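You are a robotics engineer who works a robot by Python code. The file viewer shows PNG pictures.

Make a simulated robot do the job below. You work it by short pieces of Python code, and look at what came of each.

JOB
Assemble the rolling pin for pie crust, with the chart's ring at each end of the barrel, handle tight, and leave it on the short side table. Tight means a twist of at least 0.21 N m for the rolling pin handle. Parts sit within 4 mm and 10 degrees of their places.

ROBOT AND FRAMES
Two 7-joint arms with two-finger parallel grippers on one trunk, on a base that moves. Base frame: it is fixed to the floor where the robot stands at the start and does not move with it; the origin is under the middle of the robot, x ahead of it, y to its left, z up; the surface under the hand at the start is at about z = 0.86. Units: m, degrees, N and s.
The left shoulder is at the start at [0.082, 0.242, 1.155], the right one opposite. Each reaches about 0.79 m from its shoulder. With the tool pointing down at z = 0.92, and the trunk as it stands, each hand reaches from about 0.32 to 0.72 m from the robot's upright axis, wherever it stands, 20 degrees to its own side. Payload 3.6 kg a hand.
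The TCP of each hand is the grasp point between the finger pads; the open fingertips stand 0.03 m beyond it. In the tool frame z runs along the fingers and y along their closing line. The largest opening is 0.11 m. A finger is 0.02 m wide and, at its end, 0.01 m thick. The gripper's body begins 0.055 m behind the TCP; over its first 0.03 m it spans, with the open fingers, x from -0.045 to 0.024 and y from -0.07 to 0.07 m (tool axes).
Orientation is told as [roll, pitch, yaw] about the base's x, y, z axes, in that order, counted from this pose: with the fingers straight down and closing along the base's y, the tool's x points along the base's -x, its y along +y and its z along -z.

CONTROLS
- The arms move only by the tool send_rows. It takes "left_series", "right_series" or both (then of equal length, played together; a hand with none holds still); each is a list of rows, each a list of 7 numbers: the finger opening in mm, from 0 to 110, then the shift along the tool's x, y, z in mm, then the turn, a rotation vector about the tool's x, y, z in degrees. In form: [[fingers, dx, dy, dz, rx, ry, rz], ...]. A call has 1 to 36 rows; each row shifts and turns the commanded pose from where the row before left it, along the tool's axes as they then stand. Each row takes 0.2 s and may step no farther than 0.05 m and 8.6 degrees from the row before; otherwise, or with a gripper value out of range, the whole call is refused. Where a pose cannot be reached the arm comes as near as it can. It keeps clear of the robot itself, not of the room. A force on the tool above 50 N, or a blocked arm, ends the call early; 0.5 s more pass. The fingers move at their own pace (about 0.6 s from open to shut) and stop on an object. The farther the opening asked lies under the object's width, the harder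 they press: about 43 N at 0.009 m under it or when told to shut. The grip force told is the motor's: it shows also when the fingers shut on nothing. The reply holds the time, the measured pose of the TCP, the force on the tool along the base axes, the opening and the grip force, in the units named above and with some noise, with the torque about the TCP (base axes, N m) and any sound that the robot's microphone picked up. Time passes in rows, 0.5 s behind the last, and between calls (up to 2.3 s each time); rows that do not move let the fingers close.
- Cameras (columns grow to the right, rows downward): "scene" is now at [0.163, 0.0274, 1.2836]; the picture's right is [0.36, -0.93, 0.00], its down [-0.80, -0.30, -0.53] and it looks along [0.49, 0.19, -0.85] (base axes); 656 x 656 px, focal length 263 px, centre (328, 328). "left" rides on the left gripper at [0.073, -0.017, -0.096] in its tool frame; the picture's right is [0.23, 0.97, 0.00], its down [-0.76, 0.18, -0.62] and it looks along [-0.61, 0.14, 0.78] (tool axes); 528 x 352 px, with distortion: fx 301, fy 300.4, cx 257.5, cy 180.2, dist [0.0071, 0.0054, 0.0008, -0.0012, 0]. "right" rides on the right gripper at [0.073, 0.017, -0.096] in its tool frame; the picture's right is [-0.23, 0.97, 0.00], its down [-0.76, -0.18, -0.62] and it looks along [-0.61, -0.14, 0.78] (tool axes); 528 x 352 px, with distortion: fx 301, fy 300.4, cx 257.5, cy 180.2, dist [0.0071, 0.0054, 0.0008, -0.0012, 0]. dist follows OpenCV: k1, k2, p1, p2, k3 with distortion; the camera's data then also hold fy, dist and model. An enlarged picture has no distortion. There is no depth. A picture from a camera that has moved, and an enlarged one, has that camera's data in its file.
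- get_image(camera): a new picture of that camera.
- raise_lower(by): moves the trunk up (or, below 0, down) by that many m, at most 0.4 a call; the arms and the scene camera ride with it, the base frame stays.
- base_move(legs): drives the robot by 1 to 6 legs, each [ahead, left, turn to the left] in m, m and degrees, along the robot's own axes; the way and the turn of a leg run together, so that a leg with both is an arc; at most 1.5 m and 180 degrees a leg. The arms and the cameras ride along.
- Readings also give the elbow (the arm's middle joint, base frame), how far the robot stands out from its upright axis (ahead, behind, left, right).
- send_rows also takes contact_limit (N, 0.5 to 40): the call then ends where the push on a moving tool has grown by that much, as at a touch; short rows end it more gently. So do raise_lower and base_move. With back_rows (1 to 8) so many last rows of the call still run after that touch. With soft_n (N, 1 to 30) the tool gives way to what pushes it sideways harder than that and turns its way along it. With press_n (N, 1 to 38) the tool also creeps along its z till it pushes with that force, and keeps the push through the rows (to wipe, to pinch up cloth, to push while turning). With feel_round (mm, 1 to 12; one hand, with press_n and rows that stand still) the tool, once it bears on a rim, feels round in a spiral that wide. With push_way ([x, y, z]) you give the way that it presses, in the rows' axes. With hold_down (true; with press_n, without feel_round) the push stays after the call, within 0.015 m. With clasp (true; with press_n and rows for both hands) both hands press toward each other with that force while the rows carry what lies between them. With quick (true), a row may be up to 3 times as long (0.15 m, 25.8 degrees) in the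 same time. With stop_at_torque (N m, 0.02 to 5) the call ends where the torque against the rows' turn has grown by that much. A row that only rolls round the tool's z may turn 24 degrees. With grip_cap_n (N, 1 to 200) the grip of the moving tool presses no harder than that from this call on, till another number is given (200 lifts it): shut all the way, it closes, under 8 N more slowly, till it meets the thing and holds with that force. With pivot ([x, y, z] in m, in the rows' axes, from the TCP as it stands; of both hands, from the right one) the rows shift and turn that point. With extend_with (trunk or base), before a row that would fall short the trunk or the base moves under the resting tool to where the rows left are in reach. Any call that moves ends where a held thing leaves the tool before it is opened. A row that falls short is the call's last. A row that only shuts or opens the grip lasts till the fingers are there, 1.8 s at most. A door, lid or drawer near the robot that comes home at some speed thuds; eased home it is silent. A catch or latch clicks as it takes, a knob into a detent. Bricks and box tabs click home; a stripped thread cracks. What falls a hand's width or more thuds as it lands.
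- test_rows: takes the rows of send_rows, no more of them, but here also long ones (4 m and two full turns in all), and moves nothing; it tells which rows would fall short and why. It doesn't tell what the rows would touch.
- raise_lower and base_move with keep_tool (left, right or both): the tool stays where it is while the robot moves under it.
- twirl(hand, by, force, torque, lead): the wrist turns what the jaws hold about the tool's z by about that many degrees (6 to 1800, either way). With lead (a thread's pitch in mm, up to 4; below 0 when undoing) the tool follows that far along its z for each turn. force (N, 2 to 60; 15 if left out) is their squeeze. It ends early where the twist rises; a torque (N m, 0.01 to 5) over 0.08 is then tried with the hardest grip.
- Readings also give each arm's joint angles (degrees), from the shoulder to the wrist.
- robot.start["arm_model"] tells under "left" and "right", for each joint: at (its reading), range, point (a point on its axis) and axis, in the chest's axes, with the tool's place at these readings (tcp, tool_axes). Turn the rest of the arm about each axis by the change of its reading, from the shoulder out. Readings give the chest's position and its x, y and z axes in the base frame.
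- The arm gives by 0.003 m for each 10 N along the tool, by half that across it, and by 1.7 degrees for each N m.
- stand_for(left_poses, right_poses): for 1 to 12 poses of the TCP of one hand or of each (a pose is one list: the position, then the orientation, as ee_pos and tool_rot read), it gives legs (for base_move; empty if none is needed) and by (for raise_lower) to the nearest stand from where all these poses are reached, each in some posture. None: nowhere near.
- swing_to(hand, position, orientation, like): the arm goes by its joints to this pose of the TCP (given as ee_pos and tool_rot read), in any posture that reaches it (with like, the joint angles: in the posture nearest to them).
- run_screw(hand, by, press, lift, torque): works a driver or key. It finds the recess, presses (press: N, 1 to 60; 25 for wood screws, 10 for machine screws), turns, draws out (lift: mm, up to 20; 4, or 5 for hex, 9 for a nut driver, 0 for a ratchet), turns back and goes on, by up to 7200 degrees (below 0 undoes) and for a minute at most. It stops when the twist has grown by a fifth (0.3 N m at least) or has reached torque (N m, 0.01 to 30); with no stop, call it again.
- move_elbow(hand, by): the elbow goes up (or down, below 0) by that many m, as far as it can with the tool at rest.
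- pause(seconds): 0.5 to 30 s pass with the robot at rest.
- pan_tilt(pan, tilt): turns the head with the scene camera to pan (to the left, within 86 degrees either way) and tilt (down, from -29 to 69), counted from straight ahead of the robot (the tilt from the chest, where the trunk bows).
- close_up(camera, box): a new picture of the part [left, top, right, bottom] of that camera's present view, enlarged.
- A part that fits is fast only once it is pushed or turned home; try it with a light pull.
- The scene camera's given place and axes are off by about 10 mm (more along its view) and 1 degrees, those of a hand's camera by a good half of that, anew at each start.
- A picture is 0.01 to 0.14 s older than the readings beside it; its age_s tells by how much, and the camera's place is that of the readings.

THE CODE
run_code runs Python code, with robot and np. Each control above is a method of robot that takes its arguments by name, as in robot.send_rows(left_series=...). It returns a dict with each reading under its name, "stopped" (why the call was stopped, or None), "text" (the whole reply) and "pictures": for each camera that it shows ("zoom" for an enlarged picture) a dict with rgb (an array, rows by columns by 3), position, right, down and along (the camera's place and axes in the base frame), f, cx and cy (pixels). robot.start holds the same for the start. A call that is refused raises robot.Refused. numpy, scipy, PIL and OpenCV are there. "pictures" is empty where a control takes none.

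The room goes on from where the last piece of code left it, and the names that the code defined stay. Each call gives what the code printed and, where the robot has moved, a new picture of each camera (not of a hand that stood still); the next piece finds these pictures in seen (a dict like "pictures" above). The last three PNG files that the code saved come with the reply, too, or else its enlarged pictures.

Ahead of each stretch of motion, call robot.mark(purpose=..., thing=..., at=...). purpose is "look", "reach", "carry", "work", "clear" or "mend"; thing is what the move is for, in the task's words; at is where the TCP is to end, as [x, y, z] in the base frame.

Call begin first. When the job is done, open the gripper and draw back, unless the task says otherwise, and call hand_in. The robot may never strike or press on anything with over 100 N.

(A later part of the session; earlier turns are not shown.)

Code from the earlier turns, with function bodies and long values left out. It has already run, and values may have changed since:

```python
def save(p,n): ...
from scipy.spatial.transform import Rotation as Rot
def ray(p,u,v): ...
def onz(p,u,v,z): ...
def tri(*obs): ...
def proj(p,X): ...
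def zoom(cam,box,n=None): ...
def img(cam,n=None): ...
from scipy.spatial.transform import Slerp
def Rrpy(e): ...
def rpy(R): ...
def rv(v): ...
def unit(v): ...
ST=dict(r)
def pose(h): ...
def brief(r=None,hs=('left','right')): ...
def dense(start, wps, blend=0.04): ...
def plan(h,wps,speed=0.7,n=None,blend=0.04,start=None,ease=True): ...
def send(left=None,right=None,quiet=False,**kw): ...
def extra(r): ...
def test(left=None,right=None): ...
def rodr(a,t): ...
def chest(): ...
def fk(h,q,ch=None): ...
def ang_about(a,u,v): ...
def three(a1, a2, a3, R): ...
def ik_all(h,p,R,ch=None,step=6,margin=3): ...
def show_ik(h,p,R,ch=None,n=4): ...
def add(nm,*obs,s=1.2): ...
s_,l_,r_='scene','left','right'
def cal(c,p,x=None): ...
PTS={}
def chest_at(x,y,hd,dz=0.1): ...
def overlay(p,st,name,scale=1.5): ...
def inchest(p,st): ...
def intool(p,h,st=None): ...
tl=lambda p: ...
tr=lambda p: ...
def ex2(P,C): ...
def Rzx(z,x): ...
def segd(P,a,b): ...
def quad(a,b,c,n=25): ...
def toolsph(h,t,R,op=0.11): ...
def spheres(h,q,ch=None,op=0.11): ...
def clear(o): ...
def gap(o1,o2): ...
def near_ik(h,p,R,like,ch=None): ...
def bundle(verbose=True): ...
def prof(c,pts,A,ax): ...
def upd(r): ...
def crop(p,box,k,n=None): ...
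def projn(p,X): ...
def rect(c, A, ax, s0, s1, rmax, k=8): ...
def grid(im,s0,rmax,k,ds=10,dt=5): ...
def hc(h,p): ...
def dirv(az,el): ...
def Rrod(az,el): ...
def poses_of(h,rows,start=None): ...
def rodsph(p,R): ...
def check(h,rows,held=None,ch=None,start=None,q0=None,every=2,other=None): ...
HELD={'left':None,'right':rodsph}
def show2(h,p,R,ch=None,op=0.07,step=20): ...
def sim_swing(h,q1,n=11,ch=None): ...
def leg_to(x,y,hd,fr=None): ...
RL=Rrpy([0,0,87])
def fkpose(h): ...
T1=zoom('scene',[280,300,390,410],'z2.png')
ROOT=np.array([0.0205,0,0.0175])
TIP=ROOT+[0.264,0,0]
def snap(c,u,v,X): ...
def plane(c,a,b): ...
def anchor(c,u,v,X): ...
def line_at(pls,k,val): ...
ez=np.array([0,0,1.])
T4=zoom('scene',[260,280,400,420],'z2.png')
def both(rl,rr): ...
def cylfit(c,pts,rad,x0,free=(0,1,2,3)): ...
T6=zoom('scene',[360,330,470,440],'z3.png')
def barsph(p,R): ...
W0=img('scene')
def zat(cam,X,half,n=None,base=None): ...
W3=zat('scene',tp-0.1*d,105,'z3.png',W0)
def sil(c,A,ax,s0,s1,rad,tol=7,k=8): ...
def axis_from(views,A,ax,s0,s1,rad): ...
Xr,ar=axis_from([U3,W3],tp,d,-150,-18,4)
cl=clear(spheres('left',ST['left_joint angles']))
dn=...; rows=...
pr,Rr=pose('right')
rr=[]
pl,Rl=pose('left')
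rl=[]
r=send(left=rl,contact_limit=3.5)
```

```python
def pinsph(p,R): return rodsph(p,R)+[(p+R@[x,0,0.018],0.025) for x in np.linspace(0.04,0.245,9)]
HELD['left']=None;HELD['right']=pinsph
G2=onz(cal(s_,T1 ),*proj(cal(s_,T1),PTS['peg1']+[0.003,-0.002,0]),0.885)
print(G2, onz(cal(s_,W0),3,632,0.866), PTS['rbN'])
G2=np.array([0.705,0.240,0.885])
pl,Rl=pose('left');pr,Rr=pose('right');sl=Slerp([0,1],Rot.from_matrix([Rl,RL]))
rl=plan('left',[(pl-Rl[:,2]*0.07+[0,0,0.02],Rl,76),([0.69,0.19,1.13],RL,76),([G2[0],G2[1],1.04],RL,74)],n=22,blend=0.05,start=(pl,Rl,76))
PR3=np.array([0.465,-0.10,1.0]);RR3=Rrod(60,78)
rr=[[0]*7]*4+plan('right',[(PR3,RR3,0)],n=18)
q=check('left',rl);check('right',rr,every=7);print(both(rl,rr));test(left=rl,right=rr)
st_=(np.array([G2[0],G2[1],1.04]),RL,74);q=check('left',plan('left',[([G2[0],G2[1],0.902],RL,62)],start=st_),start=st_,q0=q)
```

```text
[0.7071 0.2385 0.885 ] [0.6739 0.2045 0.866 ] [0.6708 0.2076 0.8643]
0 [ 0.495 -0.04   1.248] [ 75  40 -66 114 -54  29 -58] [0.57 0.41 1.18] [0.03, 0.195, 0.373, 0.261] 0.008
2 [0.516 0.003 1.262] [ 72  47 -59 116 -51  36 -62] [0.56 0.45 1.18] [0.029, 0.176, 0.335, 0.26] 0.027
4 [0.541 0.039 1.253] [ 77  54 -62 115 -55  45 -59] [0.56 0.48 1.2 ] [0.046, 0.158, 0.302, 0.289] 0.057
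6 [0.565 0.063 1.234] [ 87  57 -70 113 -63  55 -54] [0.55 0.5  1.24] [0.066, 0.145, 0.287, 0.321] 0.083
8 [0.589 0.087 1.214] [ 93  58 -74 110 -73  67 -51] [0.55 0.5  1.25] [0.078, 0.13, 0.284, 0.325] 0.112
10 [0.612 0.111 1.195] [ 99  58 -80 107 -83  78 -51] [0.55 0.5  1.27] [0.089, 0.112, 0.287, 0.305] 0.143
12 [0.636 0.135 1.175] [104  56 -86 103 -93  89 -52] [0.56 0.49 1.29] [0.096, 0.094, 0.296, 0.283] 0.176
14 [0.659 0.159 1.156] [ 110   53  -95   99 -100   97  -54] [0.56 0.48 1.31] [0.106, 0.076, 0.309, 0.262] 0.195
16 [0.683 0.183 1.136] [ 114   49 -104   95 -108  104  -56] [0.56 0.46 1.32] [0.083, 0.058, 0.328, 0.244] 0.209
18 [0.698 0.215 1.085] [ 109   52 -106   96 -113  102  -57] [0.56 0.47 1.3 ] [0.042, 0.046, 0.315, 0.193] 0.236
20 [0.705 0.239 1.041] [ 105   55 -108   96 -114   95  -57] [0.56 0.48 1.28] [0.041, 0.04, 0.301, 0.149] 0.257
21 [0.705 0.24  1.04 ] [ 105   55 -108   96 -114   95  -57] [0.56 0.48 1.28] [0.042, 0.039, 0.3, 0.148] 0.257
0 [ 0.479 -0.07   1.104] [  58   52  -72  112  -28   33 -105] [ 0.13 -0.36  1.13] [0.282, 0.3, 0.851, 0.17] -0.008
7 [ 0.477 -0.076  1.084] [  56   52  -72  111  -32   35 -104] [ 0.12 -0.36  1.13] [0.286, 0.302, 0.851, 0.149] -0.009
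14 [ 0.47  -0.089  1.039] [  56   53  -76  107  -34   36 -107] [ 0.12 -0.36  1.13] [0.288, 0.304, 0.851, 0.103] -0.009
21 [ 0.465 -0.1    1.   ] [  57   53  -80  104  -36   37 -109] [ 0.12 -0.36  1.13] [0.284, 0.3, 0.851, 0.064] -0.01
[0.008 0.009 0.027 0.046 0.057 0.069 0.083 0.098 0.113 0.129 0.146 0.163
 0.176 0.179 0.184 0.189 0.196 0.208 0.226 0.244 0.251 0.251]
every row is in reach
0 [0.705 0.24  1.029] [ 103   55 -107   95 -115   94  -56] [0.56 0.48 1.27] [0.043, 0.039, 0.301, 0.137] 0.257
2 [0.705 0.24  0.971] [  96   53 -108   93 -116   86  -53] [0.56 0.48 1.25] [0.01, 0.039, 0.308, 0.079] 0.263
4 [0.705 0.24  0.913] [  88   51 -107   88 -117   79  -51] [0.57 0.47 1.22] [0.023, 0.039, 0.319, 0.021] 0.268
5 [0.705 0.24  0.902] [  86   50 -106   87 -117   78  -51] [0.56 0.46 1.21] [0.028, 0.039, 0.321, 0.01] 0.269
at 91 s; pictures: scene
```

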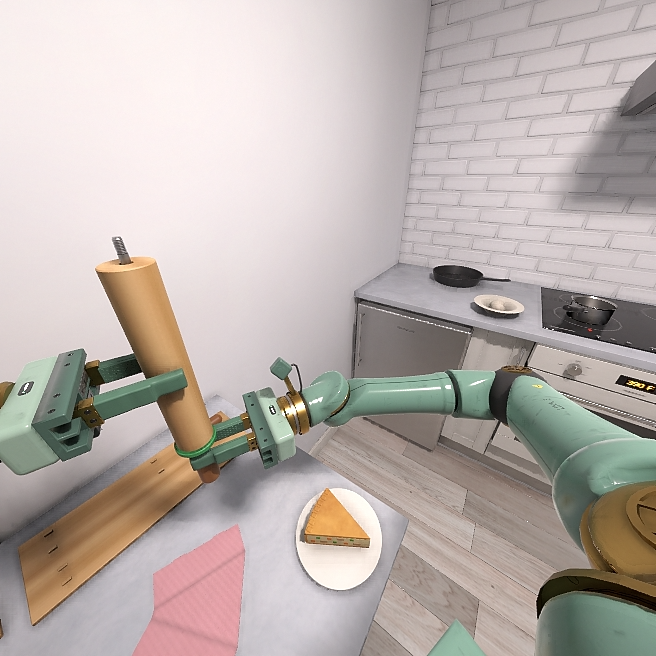

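```python
robot.mark(purpose='clear',thing='barrel',at=list(map(float,pl-Rl[:,2]*0.07)))
r=send(left=[[76,0,0,0,0,0,0]],quiet=True)
G2=np.array([0.707,0.2385,0.885])
rl=plan('left',[(pl-Rl[:,2]*0.07+[0,0,0.02],Rl,76),([0.70,0.20,1.13],RL,76),([G2[0],G2[1],1.06],RL,74),([G2[0],G2[1],0.95],RL,72)],n=24,blend=0.05)
rr=[[0]*7]*4+plan('right',[(PR3,RR3,0)],n=20)
robot.mark(purpose='reach',thing='second green pie crust ring',at=[0.707,0.2385,0.902])
r=send(left=rl,right=rr);print(clear(spheres('left',ST['left_joint angles'],op=.072)))
L11=zoom('left',[160,40,360,174],'z1.png')
```

```text
t 97.2 stopped: None base [0.1208, 0.1574, -25.6] chest [0.1523, 0.1438, 1.2592]
  left [0.7069, 0.2368, 0.9509] [0.2, 0.2, 86.9] F [-0.7, 0.0, 0.6] T [0.01, -0.01, -0.01] open 0.0733 0.1 
     q [91.2, 52.4, -105.7, 90.9, -117.0, 84.4, -52.8] elb [0.5642, 0.4722, 1.2356]
  right [0.4648, -0.1019, 0.9999] [-0.2, 78.0, -120.3] F [0.3, -0.3, -3.7] T [-0.12, 0.07, 0.0] open 0.0229 43.0 
     q [55.3, 53.2, -79.3, 103.9, -36.9, 37.4, -108.7] elb [0.1132, -0.3584, 1.129]
  >> left joints allow a turn about the tool's z of: [120.0, -250.0]
  >> right joints allow a turn about the tool's z of: [340.0, -80.0]
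{'cards': 0.009, 'wall': 0.039, 'lwall': 0.315, 'tab': 0.059}
at 97 s; pictures: scene, right, left, z1.png
```

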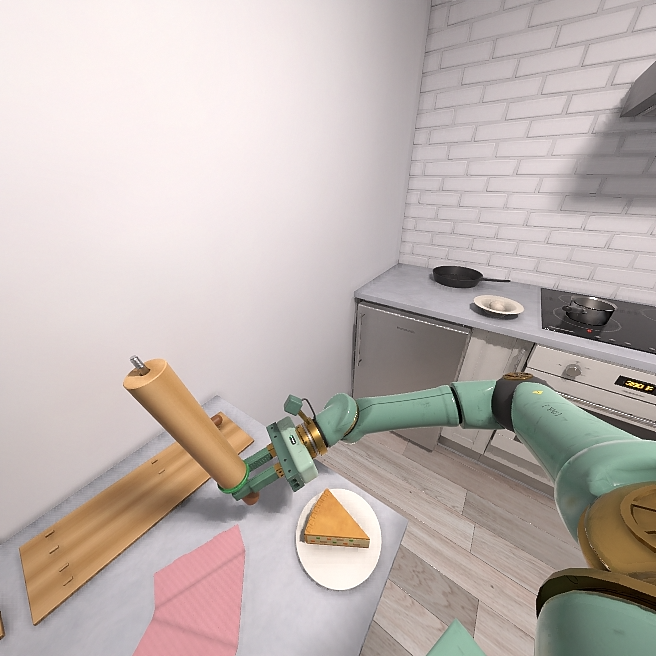

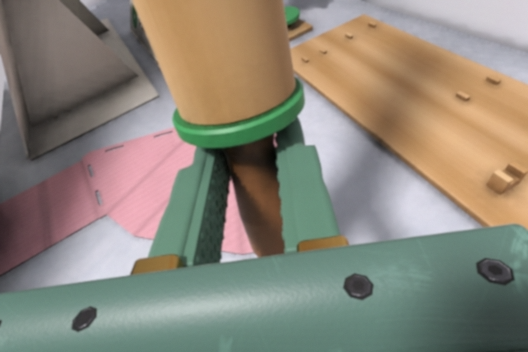

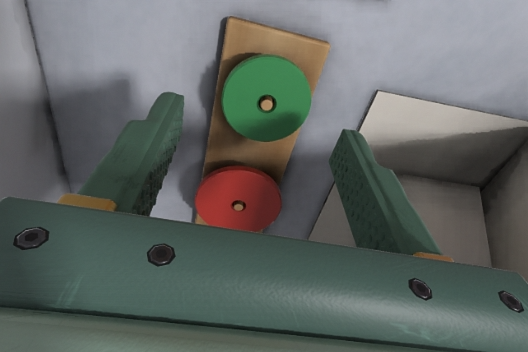

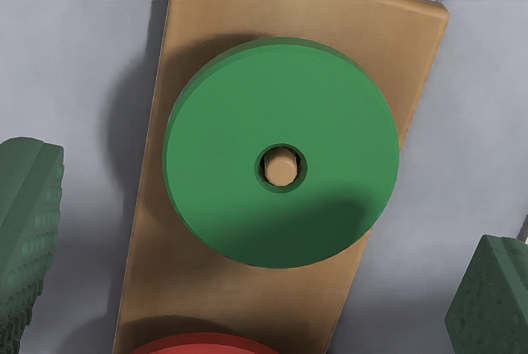

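```python
c=hc(l_,L11);zs=np.linspace(0.05,0.08,31);ws=[np.linalg.norm(onz(c,163,155,z+.001)-onz(c,400,155,z+.001)) for z in zs];zt=np.interp(0.0508,ws,zs);e=onz(c,281,168,zt);print(zt,e)
dz=float(np.clip(zt-0.0168,0.044,0.0505))*1000;sh=np.array([e[0]*1000-0.5,e[1]*1000,dz]);print(sh)
rows=[[o_]+list(map(float,sh*w_))+[0,0,0] for o_,w_ in zip((72,70,66,62,62,62),(.1,.22,.26,.22,.13,.07))]
r=send(left=rows);print(clear(spheres('left',ST['left_joint angles'],op=.062)))
if abs(r['left_wrist_force'][2])<3:
    r=send(left=[[0,0,0,0,0,0,0]]*2,grip_cap_n=25)
    La=zoom('left',[160,80,360,214])
    robot.mark(purpose='carry',thing='second green pie crust ring',at=[0.503,-0.036,1.275])
    r=send(left=[[0,0,0,-d_,0,0,0] for d_ in (2,4,6,8,8,4)])
    Lb=zoom('left',[160,80,360,214]);save(np.hstack([La['rgb'],Lb['rgb']]),'z1.png')
pr,Rr=pose('right');TIP=np.array([0.2835,-0.002,0.0195]);tip=pr+Rr@TIP;d=unit(Rr@(TIP-ROOT))
T7=zat('scene',tip,55,'z2.png');print(proj(cal(s_,T7),tip),tip,d)
```

```text
0.06511829818718055 [-0.0008  0.0035  0.0651]
[-1.3117  3.4858 48.3183]
t 98.7 stopped: None base [0.1208, 0.1574, -25.6] chest [0.1523, 0.1438, 1.2592]
  left [0.704, 0.2391, 0.9038] [0.0, -0.2, 86.8] F [0.2, 0.5, -0.3] T [0.0, 0.02, 0.02] open 0.0624 0.1 
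     q [85.1, 50.4, -105.8, 87.4, -118.2, 78.4, -50.7] elb [0.5625, 0.463, 1.21]
  >> left joints allow a turn about the tool's z of: [120.0, -250.0]
{'cards': 0.026, 'wall': 0.041, 'lwall': 0.323, 'tab': 0.011}
t 99.7 stopped: None base [0.1208, 0.1574, -25.6] chest [0.1522, 0.1438, 1.2592]
  left [0.7043, 0.239, 0.9039] [0.1, -0.2, 86.8] F [-0.2, -0.2, -0.2] T [0.01, -0.01, 0.02] open 0.0508 22.9 
     q [85.2, 50.3, -105.8, 87.2, -118.0, 78.6, -50.9] elb [0.5661, 0.4646, 1.2144]
  >> left joints allow a turn about the tool's z of: [120.0, -250.0]
t 101.5 stopped: None base [0.1208, 0.1574, -25.6] chest [0.1523, 0.1439, 1.2592]
  left [0.7036, 0.2379, 0.935] [0.1, -0.2, 86.8] F [-0.7, -0.1, -0.4] T [0.02, -0.01, -0.02] open 0.0508 23.4 
     q [89.2, 52.0, -105.7, 90.4, -117.9, 82.8, -51.7] elb [0.5638, 0.4698, 1.2268]
  >> left joints allow a turn about the tool's z of: [120.0, -250.0]
[329.4404 330.6102] [ 0.5023 -0.0336  1.2733] [0.102  0.1897 0.9765]
at 102 s; pictures: scene, left, z1.png, z2.png
```

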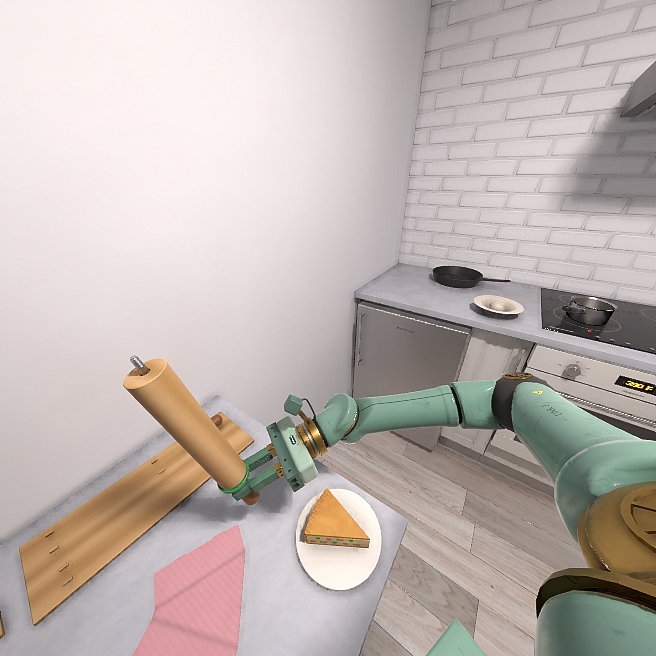

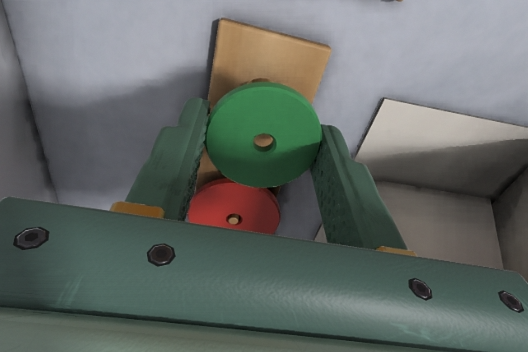

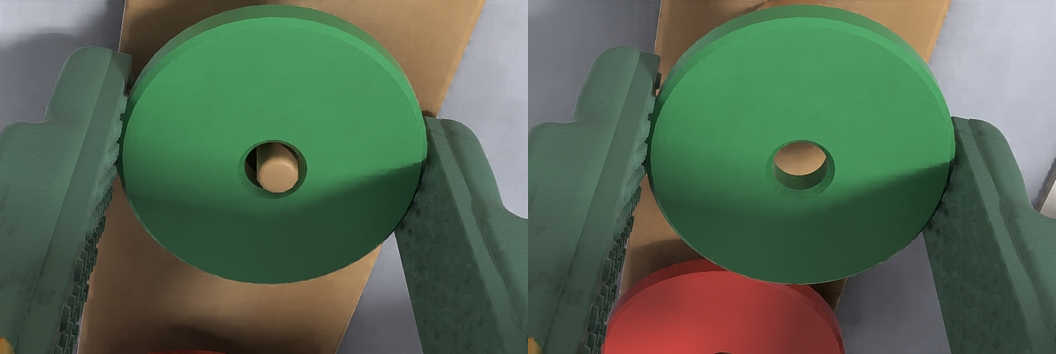

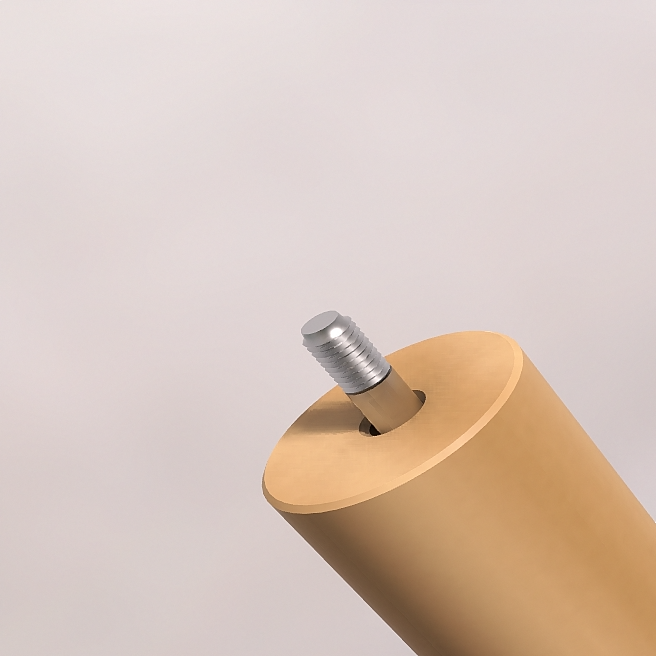

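```python
tip=snap(cal(s_,T7),320,322,tip);view=unit(tip-cal(s_,T7)['position']);xl=np.cross(view,d);xl*=-np.sign(xl[1]);RI=Rzx(-d,xl);PI=tip+d*(0.0245+0.028)-RI[:,0]*0.0012
pl,Rl=pose('left');sl=Slerp([0,1],Rot.from_matrix([Rl,RI]))
rl=plan('left',[(pl+[0.003,-0.01,0.15],Rl,0),(PI+[0.07,0.08,0.0],sl(.9).as_matrix(),0),(PI+0.005*d,RI,0),(PI,RI,0)],speed=0.75,blend=0.06)
q=check('left',rl);t_=robot.test_rows(left_series=rl)['text'];print(t_)
if 'every row' in t_:
    r=send(left=rl+[[0]*7]*2)
    Lc=zoom('left',[150,0,420,181],'z1.png');T8=zat('scene',tip+0.008*d,55,'z2.png')
```

```text
0 [0.704 0.238 0.936] [  89   52 -105   90 -118   83  -52] [0.56 0.47 1.23] [0.011, 0.04, 0.316, 0.044] 0.27
2 [0.704 0.235 0.977] [  93   53 -103   93 -118   89  -54] [0.56 0.47 1.24] [0.012, 0.039, 0.31, 0.085] 0.261
4 [0.706 0.23  1.048] [ 102   54 -103   94 -117   99  -58] [0.56 0.48 1.28] [0.064, 0.038, 0.308, 0.156] 0.245
6 [0.693 0.21  1.11 ] [ 109   52 -102   96 -114  106  -59] [0.56 0.47 1.3 ] [0.084, 0.049, 0.316, 0.218] 0.214
8 [0.665 0.173 1.163] [ 115   48 -100   97 -109  110  -57] [0.56 0.45 1.33] [0.117, 0.074, 0.334, 0.271] 0.175
10 [0.637 0.135 1.217] [ 120   42  -98   95 -105  114  -55] [0.56 0.43 1.36] [0.129, 0.1, 0.359, 0.325] 0.151
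12 [0.609 0.097 1.27 ] [ 124   36  -94   91 -100  117  -54] [0.56 0.4  1.39] [0.139, 0.125, 0.39, 0.328] 0.135
14 [0.579 0.058 1.319] [128  28 -91  84 -97 120 -53] [0.55 0.36 1.41] [0.142, 0.152, 0.416, 0.328] 0.098
16 [0.534 0.007 1.329] [128  20 -89  82 -94 117 -45] [0.54 0.32 1.42] [0.142, 0.194, 0.416, 0.328] 0.04
18 [ 0.509 -0.021  1.327] [127  15 -86  81 -95 116 -40] [0.53 0.29 1.42] [0.142, 0.217, 0.416, 0.328] 0.017
19 [ 0.509 -0.022  1.326] [127  15 -86  81 -95 115 -40] [0.53 0.29 1.42] [0.142, 0.218, 0.416, 0.328] 0.016
every row is in reach
t 106.0 stopped: None base [0.1208, 0.1574, -25.6] chest [0.1531, 0.144, 1.2572]
  left [0.5085, -0.0204, 1.3259] [4.1, 11.9, 81.2] F [-0.3, -0.1, 0.3] T [0.01, -0.01, -0.02] open 0.0508 22.6 
     q [126.4, 15.3, -85.1, 81.4, -95.6, 116.0, -39.9] elb [0.5357, 0.2897, 1.4187]
  >> left joints allow a turn about the tool's z of: [130.0, -210.0]
at 106 s; pictures: scene, left, z1.png, z2.png
```

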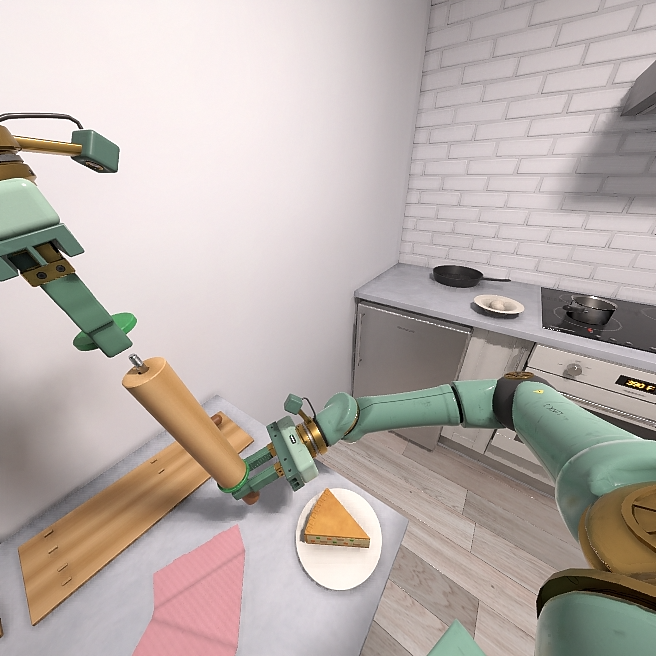

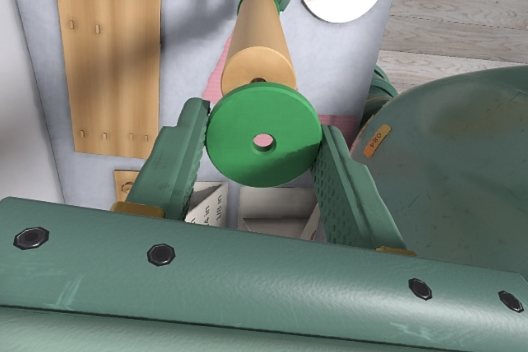

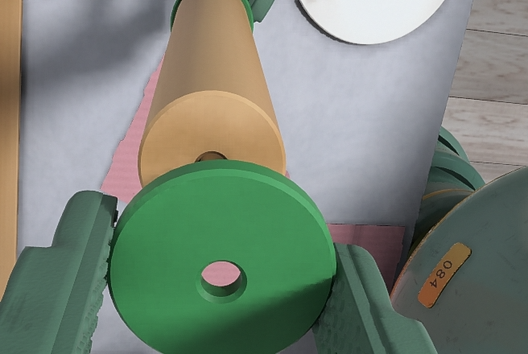

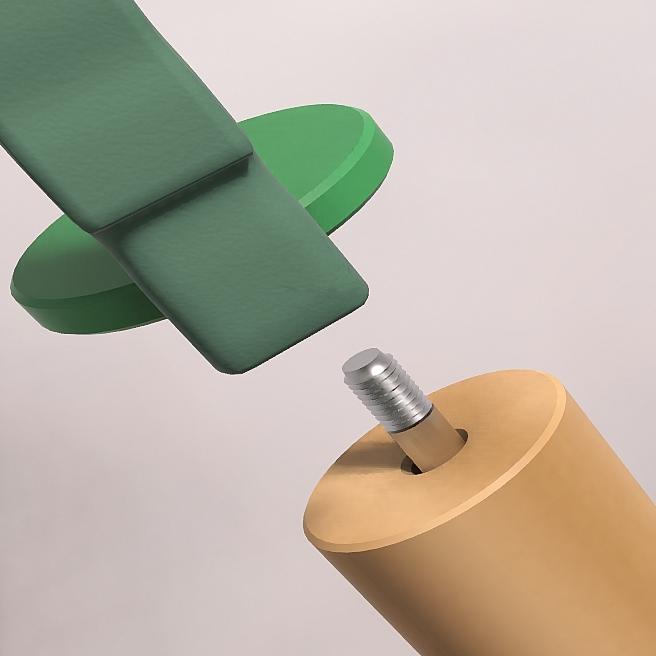

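```python
RC=np.array([0.0016,0.0002,0.0245]);cs_=intool(cal(s_,T8),'left');Ld=zoom('left',[195,20,327,108])
i1=grid(rect(cs_,RC,ez,-20,80,30),-20,30,8);i2=grid(rect(hc(l_,Ld),RC,ez,30,130,30),30,30,8)
save(np.vstack([i1,i2]),'z1.png');print(unit(np.cross(ez,RC-cs_['position'])),unit(np.cross(ez,RC-hc(l_,Ld)['position'])))
pa,w,e=sil(hc(l_,Lc),RC,ez,70,180,22.25,tol=9);print(w,e);pb,w,e=sil(cs_,RC,ez,54,75,22.25);print(w,e);print(line_at([pa,pb],2,0.075),line_at([pa,pb],2,0.175))
print(onz(hc(l_,Lc),138,160,0.076),onz(hc(l_,Lc),286,165,0.076))
```

```text
[ 1.    -0.006  0.   ] [-0.2668 -0.9638  0.    ]
47.5 0.313
44.44 0.004
[ 0.0021 -0.0017  0.075 ] [ 0.0016 -0.0017  0.175 ]
[ 0.0015 -0.0242  0.076 ] [0.0099 0.019  0.076 ]
at 106 s; pictures: z1.png
```

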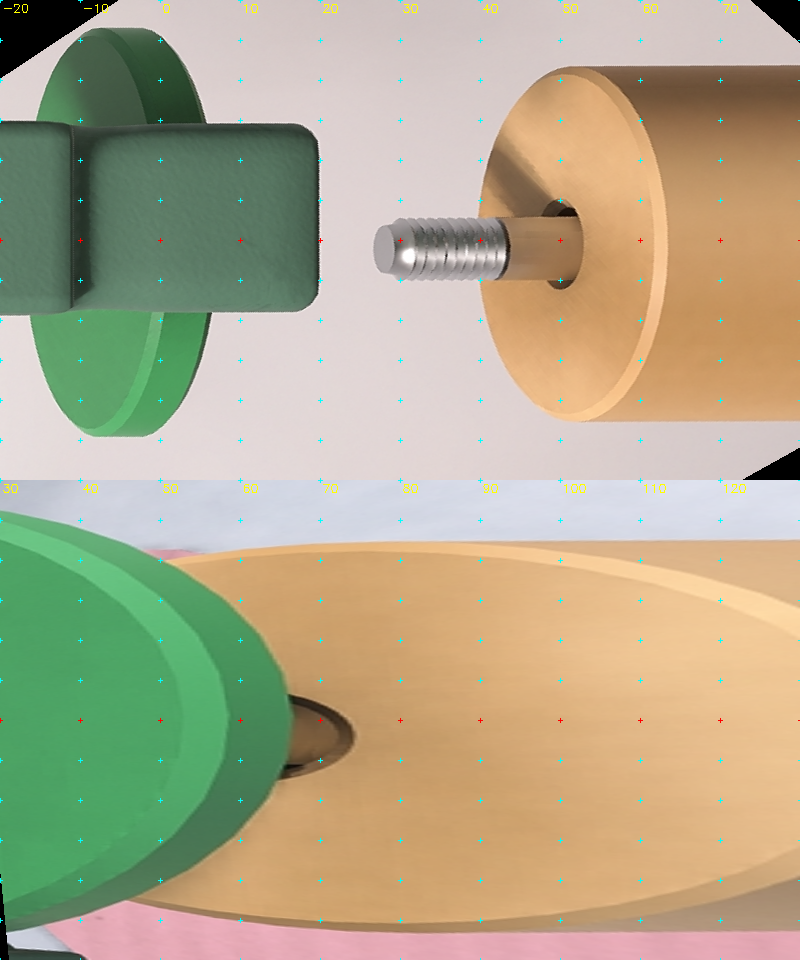

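```python
rows=[[0,1.0,-1.3,4,0,0,0],[0,0.95,-1.3,4,0,0,0]]+[[0,0,0,5,0,0,0]]*7+[[0,0,0,3,0,0,0]]+[[0,0,0,1.5,0,0,0]]*4
r=send(left=rows,contact_limit=2.5);brief(r,['right'])
Lc=zoom('left',[150,60,420,241],'z1.png');T8=zat('scene',tip-0.01*d,55,'z2.png')
```

```text
t 109.1 stopped: None base [0.1208, 0.1574, -25.6] chest [0.1531, 0.1439, 1.2572]
  left [0.5053, -0.0319, 1.2778] [4.1, 11.8, 81.2] F [-0.2, 0.3, -1.2] T [0.0, 0.0, -0.01] open 0.0508 22.7 
     q [120.8, 15.1, -85.4, 86.4, -97.4, 109.8, -33.7] elb [0.5481, 0.2815, 1.3912]
  >> left joints allow a turn about the tool's z of: [130.0, -210.0]
t 109.1 stopped: None base [0.1208, 0.1574, -25.6] chest [0.1531, 0.1439, 1.2572]
  right [0.4646, -0.1023, 1.0] [-0.7, 77.9, -120.9] F [0.4, 0.0, -4.0] T [-0.11, 0.12, -0.01] open 0.0229 42.6 
     q [55.7, 53.5, -79.4, 104.4, -37.0, 37.2, -108.1] elb [0.1095, -0.3617, 1.126]
at 109 s; pictures: scene, left, z1.png, z2.png
```

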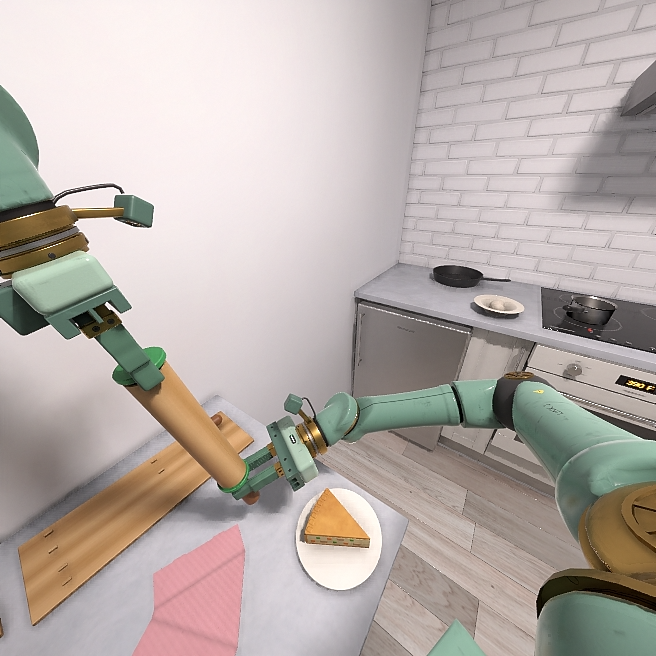

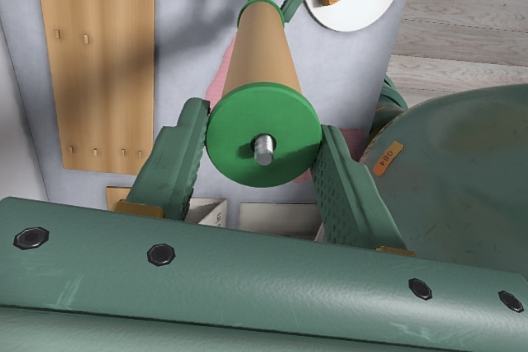

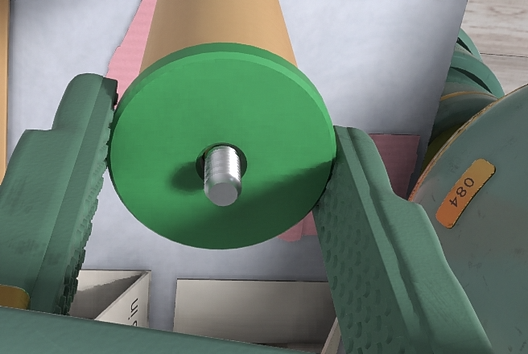

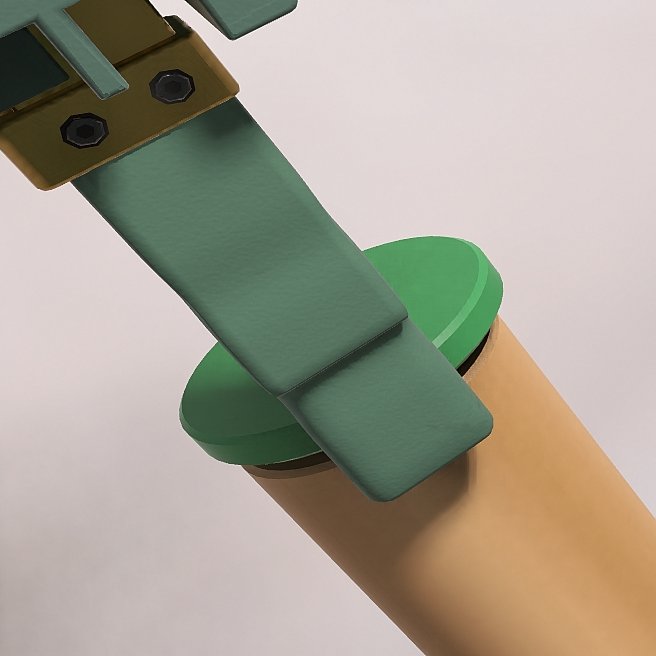

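```python
pl,Rl=pose('left');PW=np.array([0.60,0.13,1.28])
robot.mark(purpose='clear',thing='second green pie crust ring',at=list(map(float,PW)))
rl=[[0,0,0,1,0,0,0],[70,0,0,0,0,0,0]]+plan('left',[(pl-Rl[:,2]*0.055,Rl,70),(pl-Rl[:,2]*0.055+[0.035,0.06,0],Rl,66),(PW,Rl,56)],speed=0.7,start=(pl,Rl,70))
print(both(rl,[[0]*7]*len(rl)))
r=send(left=rl,grip_cap_n=200)
zat('scene',tip-0.01*d,55,'z1.png')
robot.mark(purpose='look',thing='short side table',at=list(map(float,PW)))
r=upd(robot.pan_tilt(pan=-86,tilt=22));B1=img('scene')
```

```text
[-0.006  0.01   0.011  0.017  0.031  0.04   0.055  0.075  0.097  0.118
  0.141  0.15   0.151]
t 112.2 stopped: None base [0.1208, 0.1574, -25.6] chest [0.1532, 0.1442, 1.2573]
  left [0.5982, 0.1306, 1.2766] [4.2, 12.1, 81.3] F [1.2, -0.5, 1.0] T [-0.01, 0.0, 0.03] open 0.0565 0.0 
     q [124.2, 43.4, -91.3, 97.0, -98.0, 116.8, -54.8] elb [0.5554, 0.4353, 1.3716]
  >> left joints allow a turn about the tool's z of: [110.0, -230.0]
at 114 s; pictures: scene, left, z1.png
```

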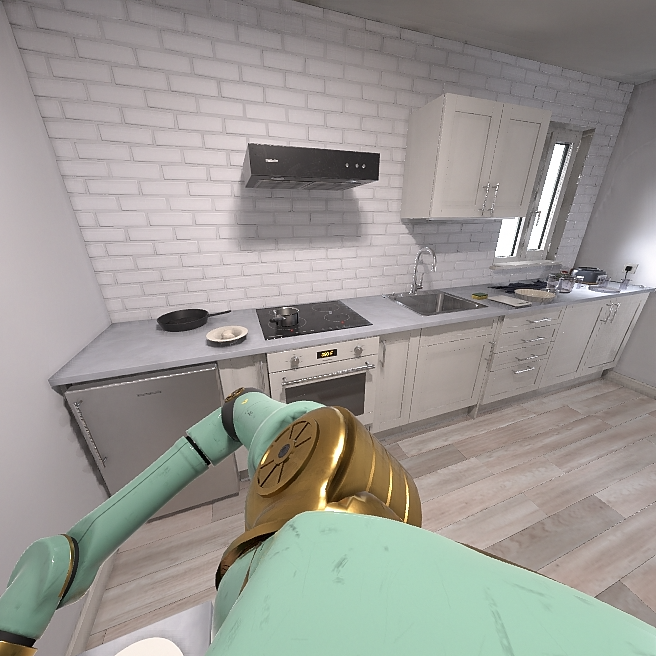

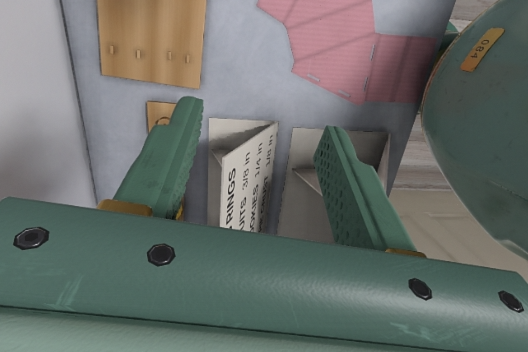

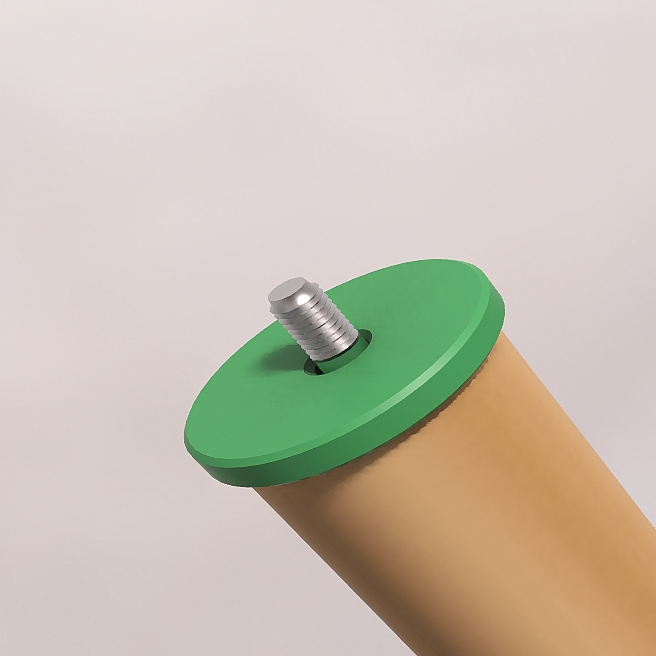

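```python
c=cal(s_,B1);print('counter',[onz(c,*x,0.9) for x in [(52,381),(300,345),(650,290)]],'plinth',[onz(c,*x,0) for x in [(150,520),(390,443),(605,378)]])
c=cal(s_,W3);hm=onz(c,395,553,0.882);he=onz(c,499,488,0.882);print(hm,he,onz(cal(s_,T4),570,420,0.882),onz(cal(s_,T6),128,236,0.882))
c=cal(s_,W0);print('table end',onz(c,217,395,.858),onz(c,410,520,.858))
HA=np.array([0.117,0.993,0]);RH=Rzx(HA,[0,0,1]);HM=np.array([0.724,-0.126,0.882])
cC=chest_at(0.17,-0.58,-20,0.1)
for P in (HM-0.088*HA,HM-0.17*HA+[0,0,0.03]):
    so=ik_all('left',P,RH,cC,step=15);print(P)
    for q,e in sorted(so,key=lambda x:(x[0][5]>0,x[0][2])): print('   ',np.round(q).astype(int),np.round(e,2))
```

```text
counter [array([ 0.7778, -1.1144,  0.9   ]), array([-0.1646, -1.0566,  0.9   ]), array([-3.1015, -0.9536,  0.9   ])] plinth [array([ 0.6711, -1.1388,  0.    ]), array([-0.7871, -1.1061,  0.    ]), array([-3.1951, -1.0091,  0.    ])]
[ 0.7295 -0.1274  0.882 ] [ 0.7133 -0.2121  0.882 ] [ 0.7246 -0.1271  0.882 ] [ 0.7242 -0.1262  0.882 ]
table end [ 0.8174 -0.2717  0.858 ] [ 0.2209 -0.2503  0.858 ]
[ 0.7137 -0.2134  0.882 ]
    [  72   34 -135   63  107 -144   35] [ 0.58 -0.3   1.13]
    [  64   39 -117   63  103 -157   40] [ 0.56 -0.28  1.11]
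    [  29   33  -43   63   36 -159    6] [ 0.47 -0.27  1.02]
    [  24   27  -27   63    9 -145  -12] [ 0.45 -0.29  1.  ]
    [  21   20  -13   63  -14 -132  -27] [ 0.43 -0.31  0.98]
    [  20   13    0   63  -35 -120  -37] [ 0.42 -0.34  0.97]
    [  21    5   13   63  -54 -108  -44] [ 0.42 -0.37  0.97]
    [ 23  -2  26  63 -72 -97 -49] [ 0.41 -0.41  0.97]
    [ 27  -8  39  63 -89 -87 -50] [ 0.42 -0.44  0.98]
    [  33  -13   53   63 -106  -79  -49] [ 0.43 -0.47  0.99]
    [  40  -17   68   63 -124  -72  -45] [ 0.45 -0.49  1.01]
    [  47  -19   83   63 -143  -67  -38] [ 0.47 -0.51  1.03]
    [ 75  -7 143  63 152 -78   0] [ 0.56 -0.49  1.12]
    [  64   39 -117   63  146  157   83] [ 0.56 -0.28  1.11]
    [ 29  33 -43  63  77 159  47] [ 0.47 -0.27  1.02]
    [ 24  27 -27  63  74 145  52] [ 0.45 -0.29  1.  ]
    [ 21  20 -13  63  69 132  56] [ 0.43 -0.31  0.98]
    [ 20  13   0  63  63 120  61] [ 0.42 -0.34  0.97]
    [ 21   5  13  63  57 108  66] [ 0.42 -0.37  0.97]
    [23 -2 26 63 49 97 72] [ 0.41 -0.41  0.97]
    [27 -8 39 63 40 87 79] [ 0.42 -0.44  0.98]
    [ 33 -13  53  63  29  79  86] [ 0.43 -0.47  0.99]
    [ 40 -17  68  63  16  72  95] [ 0.45 -0.49  1.01]
    [ 47 -19  83  63   0  67 105] [ 0.47 -0.51  1.03]
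    [ 55 -19  99  63 -17  65 115] [ 0.49 -0.52  1.06]
    [ 63 -17 114  63 -35  67 124] [ 0.51 -0.52  1.08]
    [ 69 -13 129  63 -54  71 132] [ 0.54 -0.51  1.1 ]
    [ 75  -7 143  63 -72  78 136] [ 0.56 -0.49  1.12]
[ 0.7041 -0.2948  0.912 ]
    [  80   24 -143   69  132 -156   51] [ 0.6  -0.36  1.16]
    [  22   11  -13   69  -16 -144  -26] [ 0.43 -0.36  0.97]
    [  21    3    0   69  -40 -128  -39] [ 0.41 -0.39  0.96]
    [  22   -5   12   69  -60 -114  -47] [ 0.4  -0.43  0.97]
    [  25  -13   25   69  -78 -102  -51] [ 0.4  -0.47  0.98]
    [ 29 -20  39  69 -95 -92 -51] [ 0.4  -0.5   0.99]
    [ 22  11 -13  69  50 144  39] [ 0.43 -0.36  0.97]
    [ 21   3   0  69  48 128  49] [ 0.41 -0.39  0.96]
    [ 22  -5  12  69  44 114  57] [ 0.4  -0.43  0.97]
    [ 25 -13  25  69  38 102  65] [ 0.4  -0.47  0.98]
    [ 29 -20  39  69  30  92  74] [ 0.4  -0.5   0.99]
at 114 s; pictures: none, as the robot has not moved
```

```python
wp=[ST['robot x, y, heading'],(-0.04,-0.02,-22),(-0.04,-0.37,-22),(0.17,-0.60,-22)]
legs=[leg_to(*b_,fr=a_) for a_,b_ in zip(wp[:-1],wp[1:])];print(legs)
robot.mark(purpose='reach',thing='loose handle',at=[0.714,-0.213,0.883])
r=upd(robot.pan_tilt(pan=32,tilt=38))
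r=upd(robot.base_move(legs=legs));brief(r);extra(r)
V3=img('scene');Hs=zat('scene',HM-0.06*HA,55,'z1.png',V3)
```

```text
[[-0.07554900571741104, -0.22724130658211175, 3.6000000000000014], [0.1311123076955692, -0.32451434909837557, 0.0], [0.28086812594468513, -0.13458490193301959, 0.0]]
t 123.9 stopped: None base [0.1746, -0.5902, -21.7] chest [0.2043, -0.6033, 1.2569]
  left [0.6493, -0.5868, 1.2767] [4.2, 12.0, 85.2] F [0.2, -0.3, -1.2] T [0.0, 0.0, -0.03] open 0.0565 0.1 
     q [124.2, 43.4, -91.3, 96.9, -98.0, 116.8, -54.9] elb [0.5806, -0.2826, 1.3745]
  right [0.5319, -0.8279, 0.9992] [-0.3, 77.8, -116.5] F [-0.5, 0.3, -4.5] T [-0.11, 0.05, 0.0] open 0.0229 42.7 
     q [55.7, 53.5, -79.3, 104.4, -37.0, 37.2, -108.2] elb [0.202, -1.1126, 1.1244]
at 124 s; pictures: scene, right, left, z1.png
```

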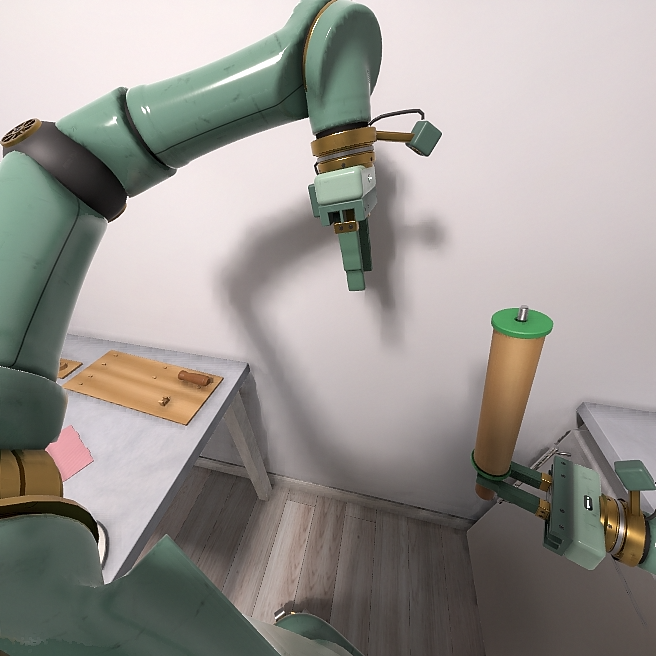

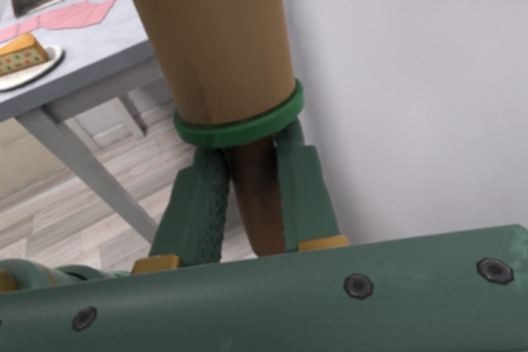

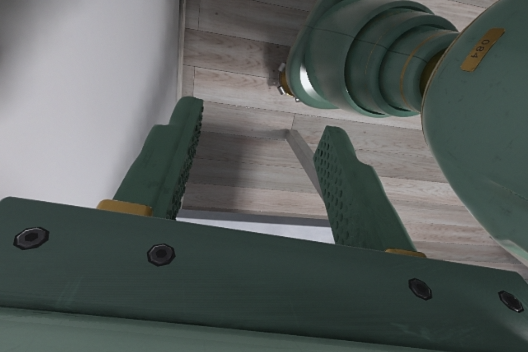

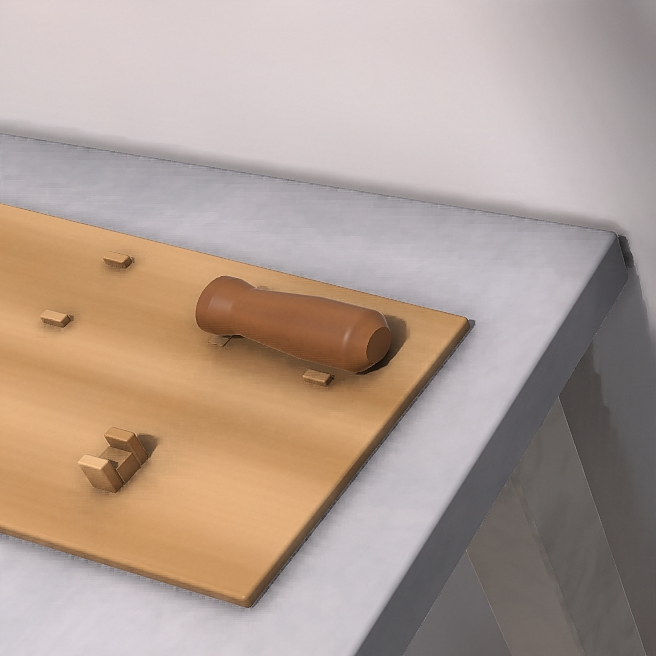

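```python
c=cal(s_,Hs);HE=onz(c,379,345,0.882);print(HE,onz(c,208,303,0.882),'board',onz(c,249,602,.868),onz(c,469,319,.868),'edge',onz(c,619,234,.858),onz(c,351,656,.858),'wall',onz(c,0,133,.858))
c=cal(s_,V3);print('wall base',onz(c,275,485,0),onz(c,465,530,0))
q0=np.array(ST['left_joint angles']);oo=spheres('right',ST['right_joint angles'],op=.023)+pinsph(*pose('right'))
def tabclear(o):
    P=np.array([x[0] for x in o]);rad=np.array([x[1] for x in o]);dy=np.maximum(0,(-0.243-0.036*P[:,0])-P[:,1]);dz=np.maximum(0,P[:,2]-0.86);return round(float((np.hypot(dy,dz)-rad).min()),3)
def swing_cl(qa,qb,n=14,ch=None):
    w=[];
    for s in np.linspace(0,1,n):
        o=spheres('left',qa+s*(qb-qa),ch,op=0.056);w.append([clear(o)['wall'],tabclear(o),gap(o,oo)])
    return np.min(w,0)
PH=HE-0.075*HA+[-0.01,0,0.06]
for q,e in sorted(ik_all('left',PH,RH,step=15),key=lambda x:(x[0][5]>0,x[0][2])): print(np.round(q).astype(int),np.round(e,2),swing_cl(q0,q))
```

```text
[ 0.7129 -0.213   0.882 ] [ 0.7224 -0.1235  0.882 ] board [ 0.5966 -0.22    0.868 ] [ 0.7442 -0.2356  0.868 ] edge [ 0.8153 -0.276   0.858 ] [ 0.5875 -0.2651  0.858 ] wall [0.8306 0.081  0.858 ]
wall base [ 0.8065 -0.241   0.    ] [ 0.7749 -1.1249  0.    ]
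[  16   17  -12   84   -8 -152  -27] [ 0.42 -0.34  0.97] [-0.139  0.07   0.048]
[  15    8    0   84  -35 -131  -45] [ 0.4  -0.38  0.96] [-0.129  0.07   0.046]
[  16   -2   11   84  -56 -115  -55] [ 0.39 -0.42  0.95] [-0.118  0.07   0.043]
[  19  -11   23   84  -74 -101  -61] [ 0.38 -0.47  0.96] [-0.116  0.07   0.042]
[ 23 -19  36  84 -91 -88 -62] [ 0.39 -0.51  0.98] [-0.116  0.07   0.039]
[ 16  17 -12  84  45 152  26] [ 0.42 -0.34  0.97] [-0.01   0.07   0.069]
[ 15   8   0  84  49 131  39] [ 0.4  -0.38  0.96] [-0.014  0.07   0.064]
[ 16  -2  11  84  48 115  48] [ 0.39 -0.42  0.95] [-0.02   0.07   0.072]
[ 19 -11  23  84  44 101  57] [ 0.38 -0.47  0.96] [-0.026  0.07   0.067]
[ 23 -19  36  84  38  88  66] [ 0.39 -0.51  0.98] [-0.034  0.07   0.06 ]
at 124 s; pictures: none, as the robot has not moved
```

```python
pl,Rl=pose('left');CAND={}
for nm,P1,R1 in [('fwd',[0.73,-0.55,1.12],Rzx(dirv(-10,-10),[0,0,1])),('fwd2',[0.72,-0.5,1.08],Rzx(dirv(15,-20),[0,-.5,1])),('geo',[0.70,-0.46,1.08],Rzx([.707,.5,-.5],[.707,-.5,.5])),('in',[0.72,-0.58,1.12],Rzx(dirv(-35,0),[0,0,1])),('fwdlow',[0.73,-0.53,1.02],Rzx(dirv(0,-10),[0,-.2,1]))]:
    rl=plan('left',[(P1,R1,56),(PH,RH,56)],speed=0.92,blend=0.1);CAND[nm]=rl;print(nm,len(rl));test(left=rl[:36])
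check('left',CAND['fwdlow']);
```

```text
fwd 30
left hand would fall short: row 12, 13, 14, 15, 16, 17, 18, 19, 20, 21, 22, 23, 24, 25, 26, 27, 28, 29 (row 12: joint 5 at its end (1 is at the shoulder); short by 0.009 m and 5.0 degrees; another posture of the arm reaches the last pose; with extend_with the robot looks for a place from which the rows are in reach)
fwd2 28
left hand would fall short: row 13, 14, 15, 16, 17, 18, 19, 20, 21, 22, 23, 24, 25, 26 (row 13: joint 3, 5 at its end (1 is at the shoulder); short by 0.01 m and 4.0 degrees; another posture of the arm reaches the last pose; with extend_with the robot looks for a place from which the rows are in reach)
geo 28
left hand would fall short: row 16, 17, 18, 19, 20, 21, 22, 23, 24, 25, 26 (row 16: joint 3, 5 at its end (1 is at the shoulder); short by 0.009 m and 3.0 degrees; another posture of the arm reaches the last pose; with extend_with the robot looks for a place from which the rows are in reach)
in 32
left hand would fall short: row 12, 13, 14, 15, 16, 17, 18, 19, 20, 21, 22, 23, 24, 25, 26, 27, 28, 29, 30, 31 (row 12: joint 5 at its end (1 is at the shoulder); short by 0.01 m and 6.0 degrees; another posture of the arm reaches the last pose; with extend_with the robot looks for a place from which the rows are in reach)
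fwdlow 29
left hand would fall short: row 11, 12, 13, 14, 15, 16, 17, 18, 19, 20, 21, 22, 23, 24, 25, 26, 27 (row 11: joint 5 at its end (1 is at the shoulder); short by 0.018 m and 7.0 degrees; another posture of the arm reaches the last pose; with extend_with the robot looks for a place from which the rows are in reach)
0 [ 0.649 -0.587  1.276] [124  44 -91  97 -99 117 -55] [ 0.58 -0.29  1.37] [0.55, 0.059, 1.07, 0.325] 0.15
2 [ 0.655 -0.583  1.26 ] [ 123   47  -91  103 -100  109  -45] [ 0.58 -0.27  1.36] [0.529, 0.062, 1.052, 0.325] 0.15
4 [ 0.666 -0.575  1.223] [ 119   55  -91  116 -108   94  -25] [ 0.57 -0.23  1.34] [0.485, 0.071, 1.017, 0.325] 0.158
6 [ 0.678 -0.567  1.186] [ 112   61  -91  127 -124   85   -4] [ 0.56 -0.21  1.31] [0.451, 0.077, 0.993, 0.289] 0.157
8 [ 0.69  -0.558  1.149] [ 104   64  -93  135 -149   82   17] [ 0.56 -0.2   1.28] [0.43, 0.067, 0.982, 0.252] 0.159
10 [ 0.701 -0.55   1.112] [ 132   51 -142  138   46  -73  -74] [ 0.57 -0.24  1.37] [0.502, 0.059, 1.024, 0.217] 0.165
12 [ 0.713 -0.542  1.075] [ 117   47 -140  136   37  -97  -47] [ 0.59 -0.27  1.32] [0.517, 0.053, 1.053, 0.184] 0.17
14 [ 0.724 -0.534  1.038] [  98   43 -132  128   37 -120  -28] [ 0.61 -0.29  1.25] [0.507, 0.048, 1.075, 0.139] 0.177
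16 [ 0.727 -0.507  1.013] [  83   43 -122  121   46 -142  -12] [ 0.6  -0.29  1.19] [0.489, 0.045, 1.077, 0.108] 0.181
18 [ 0.72  -0.462  0.998] [  55   46  -90  116   44 -159  -12] [ 0.55 -0.26  1.1 ] [0.443, 0.046, 1.045, 0.09] 0.181
20 [ 0.713 -0.418  0.984] [  29   40  -58  110   22 -156  -27] [ 0.48 -0.26  1.03] [0.448, 0.048, 1.044, 0.074] 0.187
22 [ 0.707 -0.374  0.97 ] [  20   33  -42  102   16 -160  -25] [ 0.45 -0.28  1.  ] [0.469, 0.054, 1.061, 0.055] 0.204
24 [ 0.7   -0.33   0.956] [  16   25  -27   93    5 -158  -26] [ 0.43 -0.3   0.98] [0.498, 0.055, 1.088, 0.037] 0.235
26 [ 0.695 -0.293  0.944] [  16   19  -15   85   -2 -156  -24] [ 0.42 -0.33  0.97] [0.498, 0.041, 1.096, 0.024] 0.273
28 [ 0.694 -0.287  0.942] [  16   19  -14   84   -1 -158  -22] [ 0.42 -0.33  0.97] [0.494, 0.039, 1.091, 0.022] 0.28
at 124 s; pictures: scene
```

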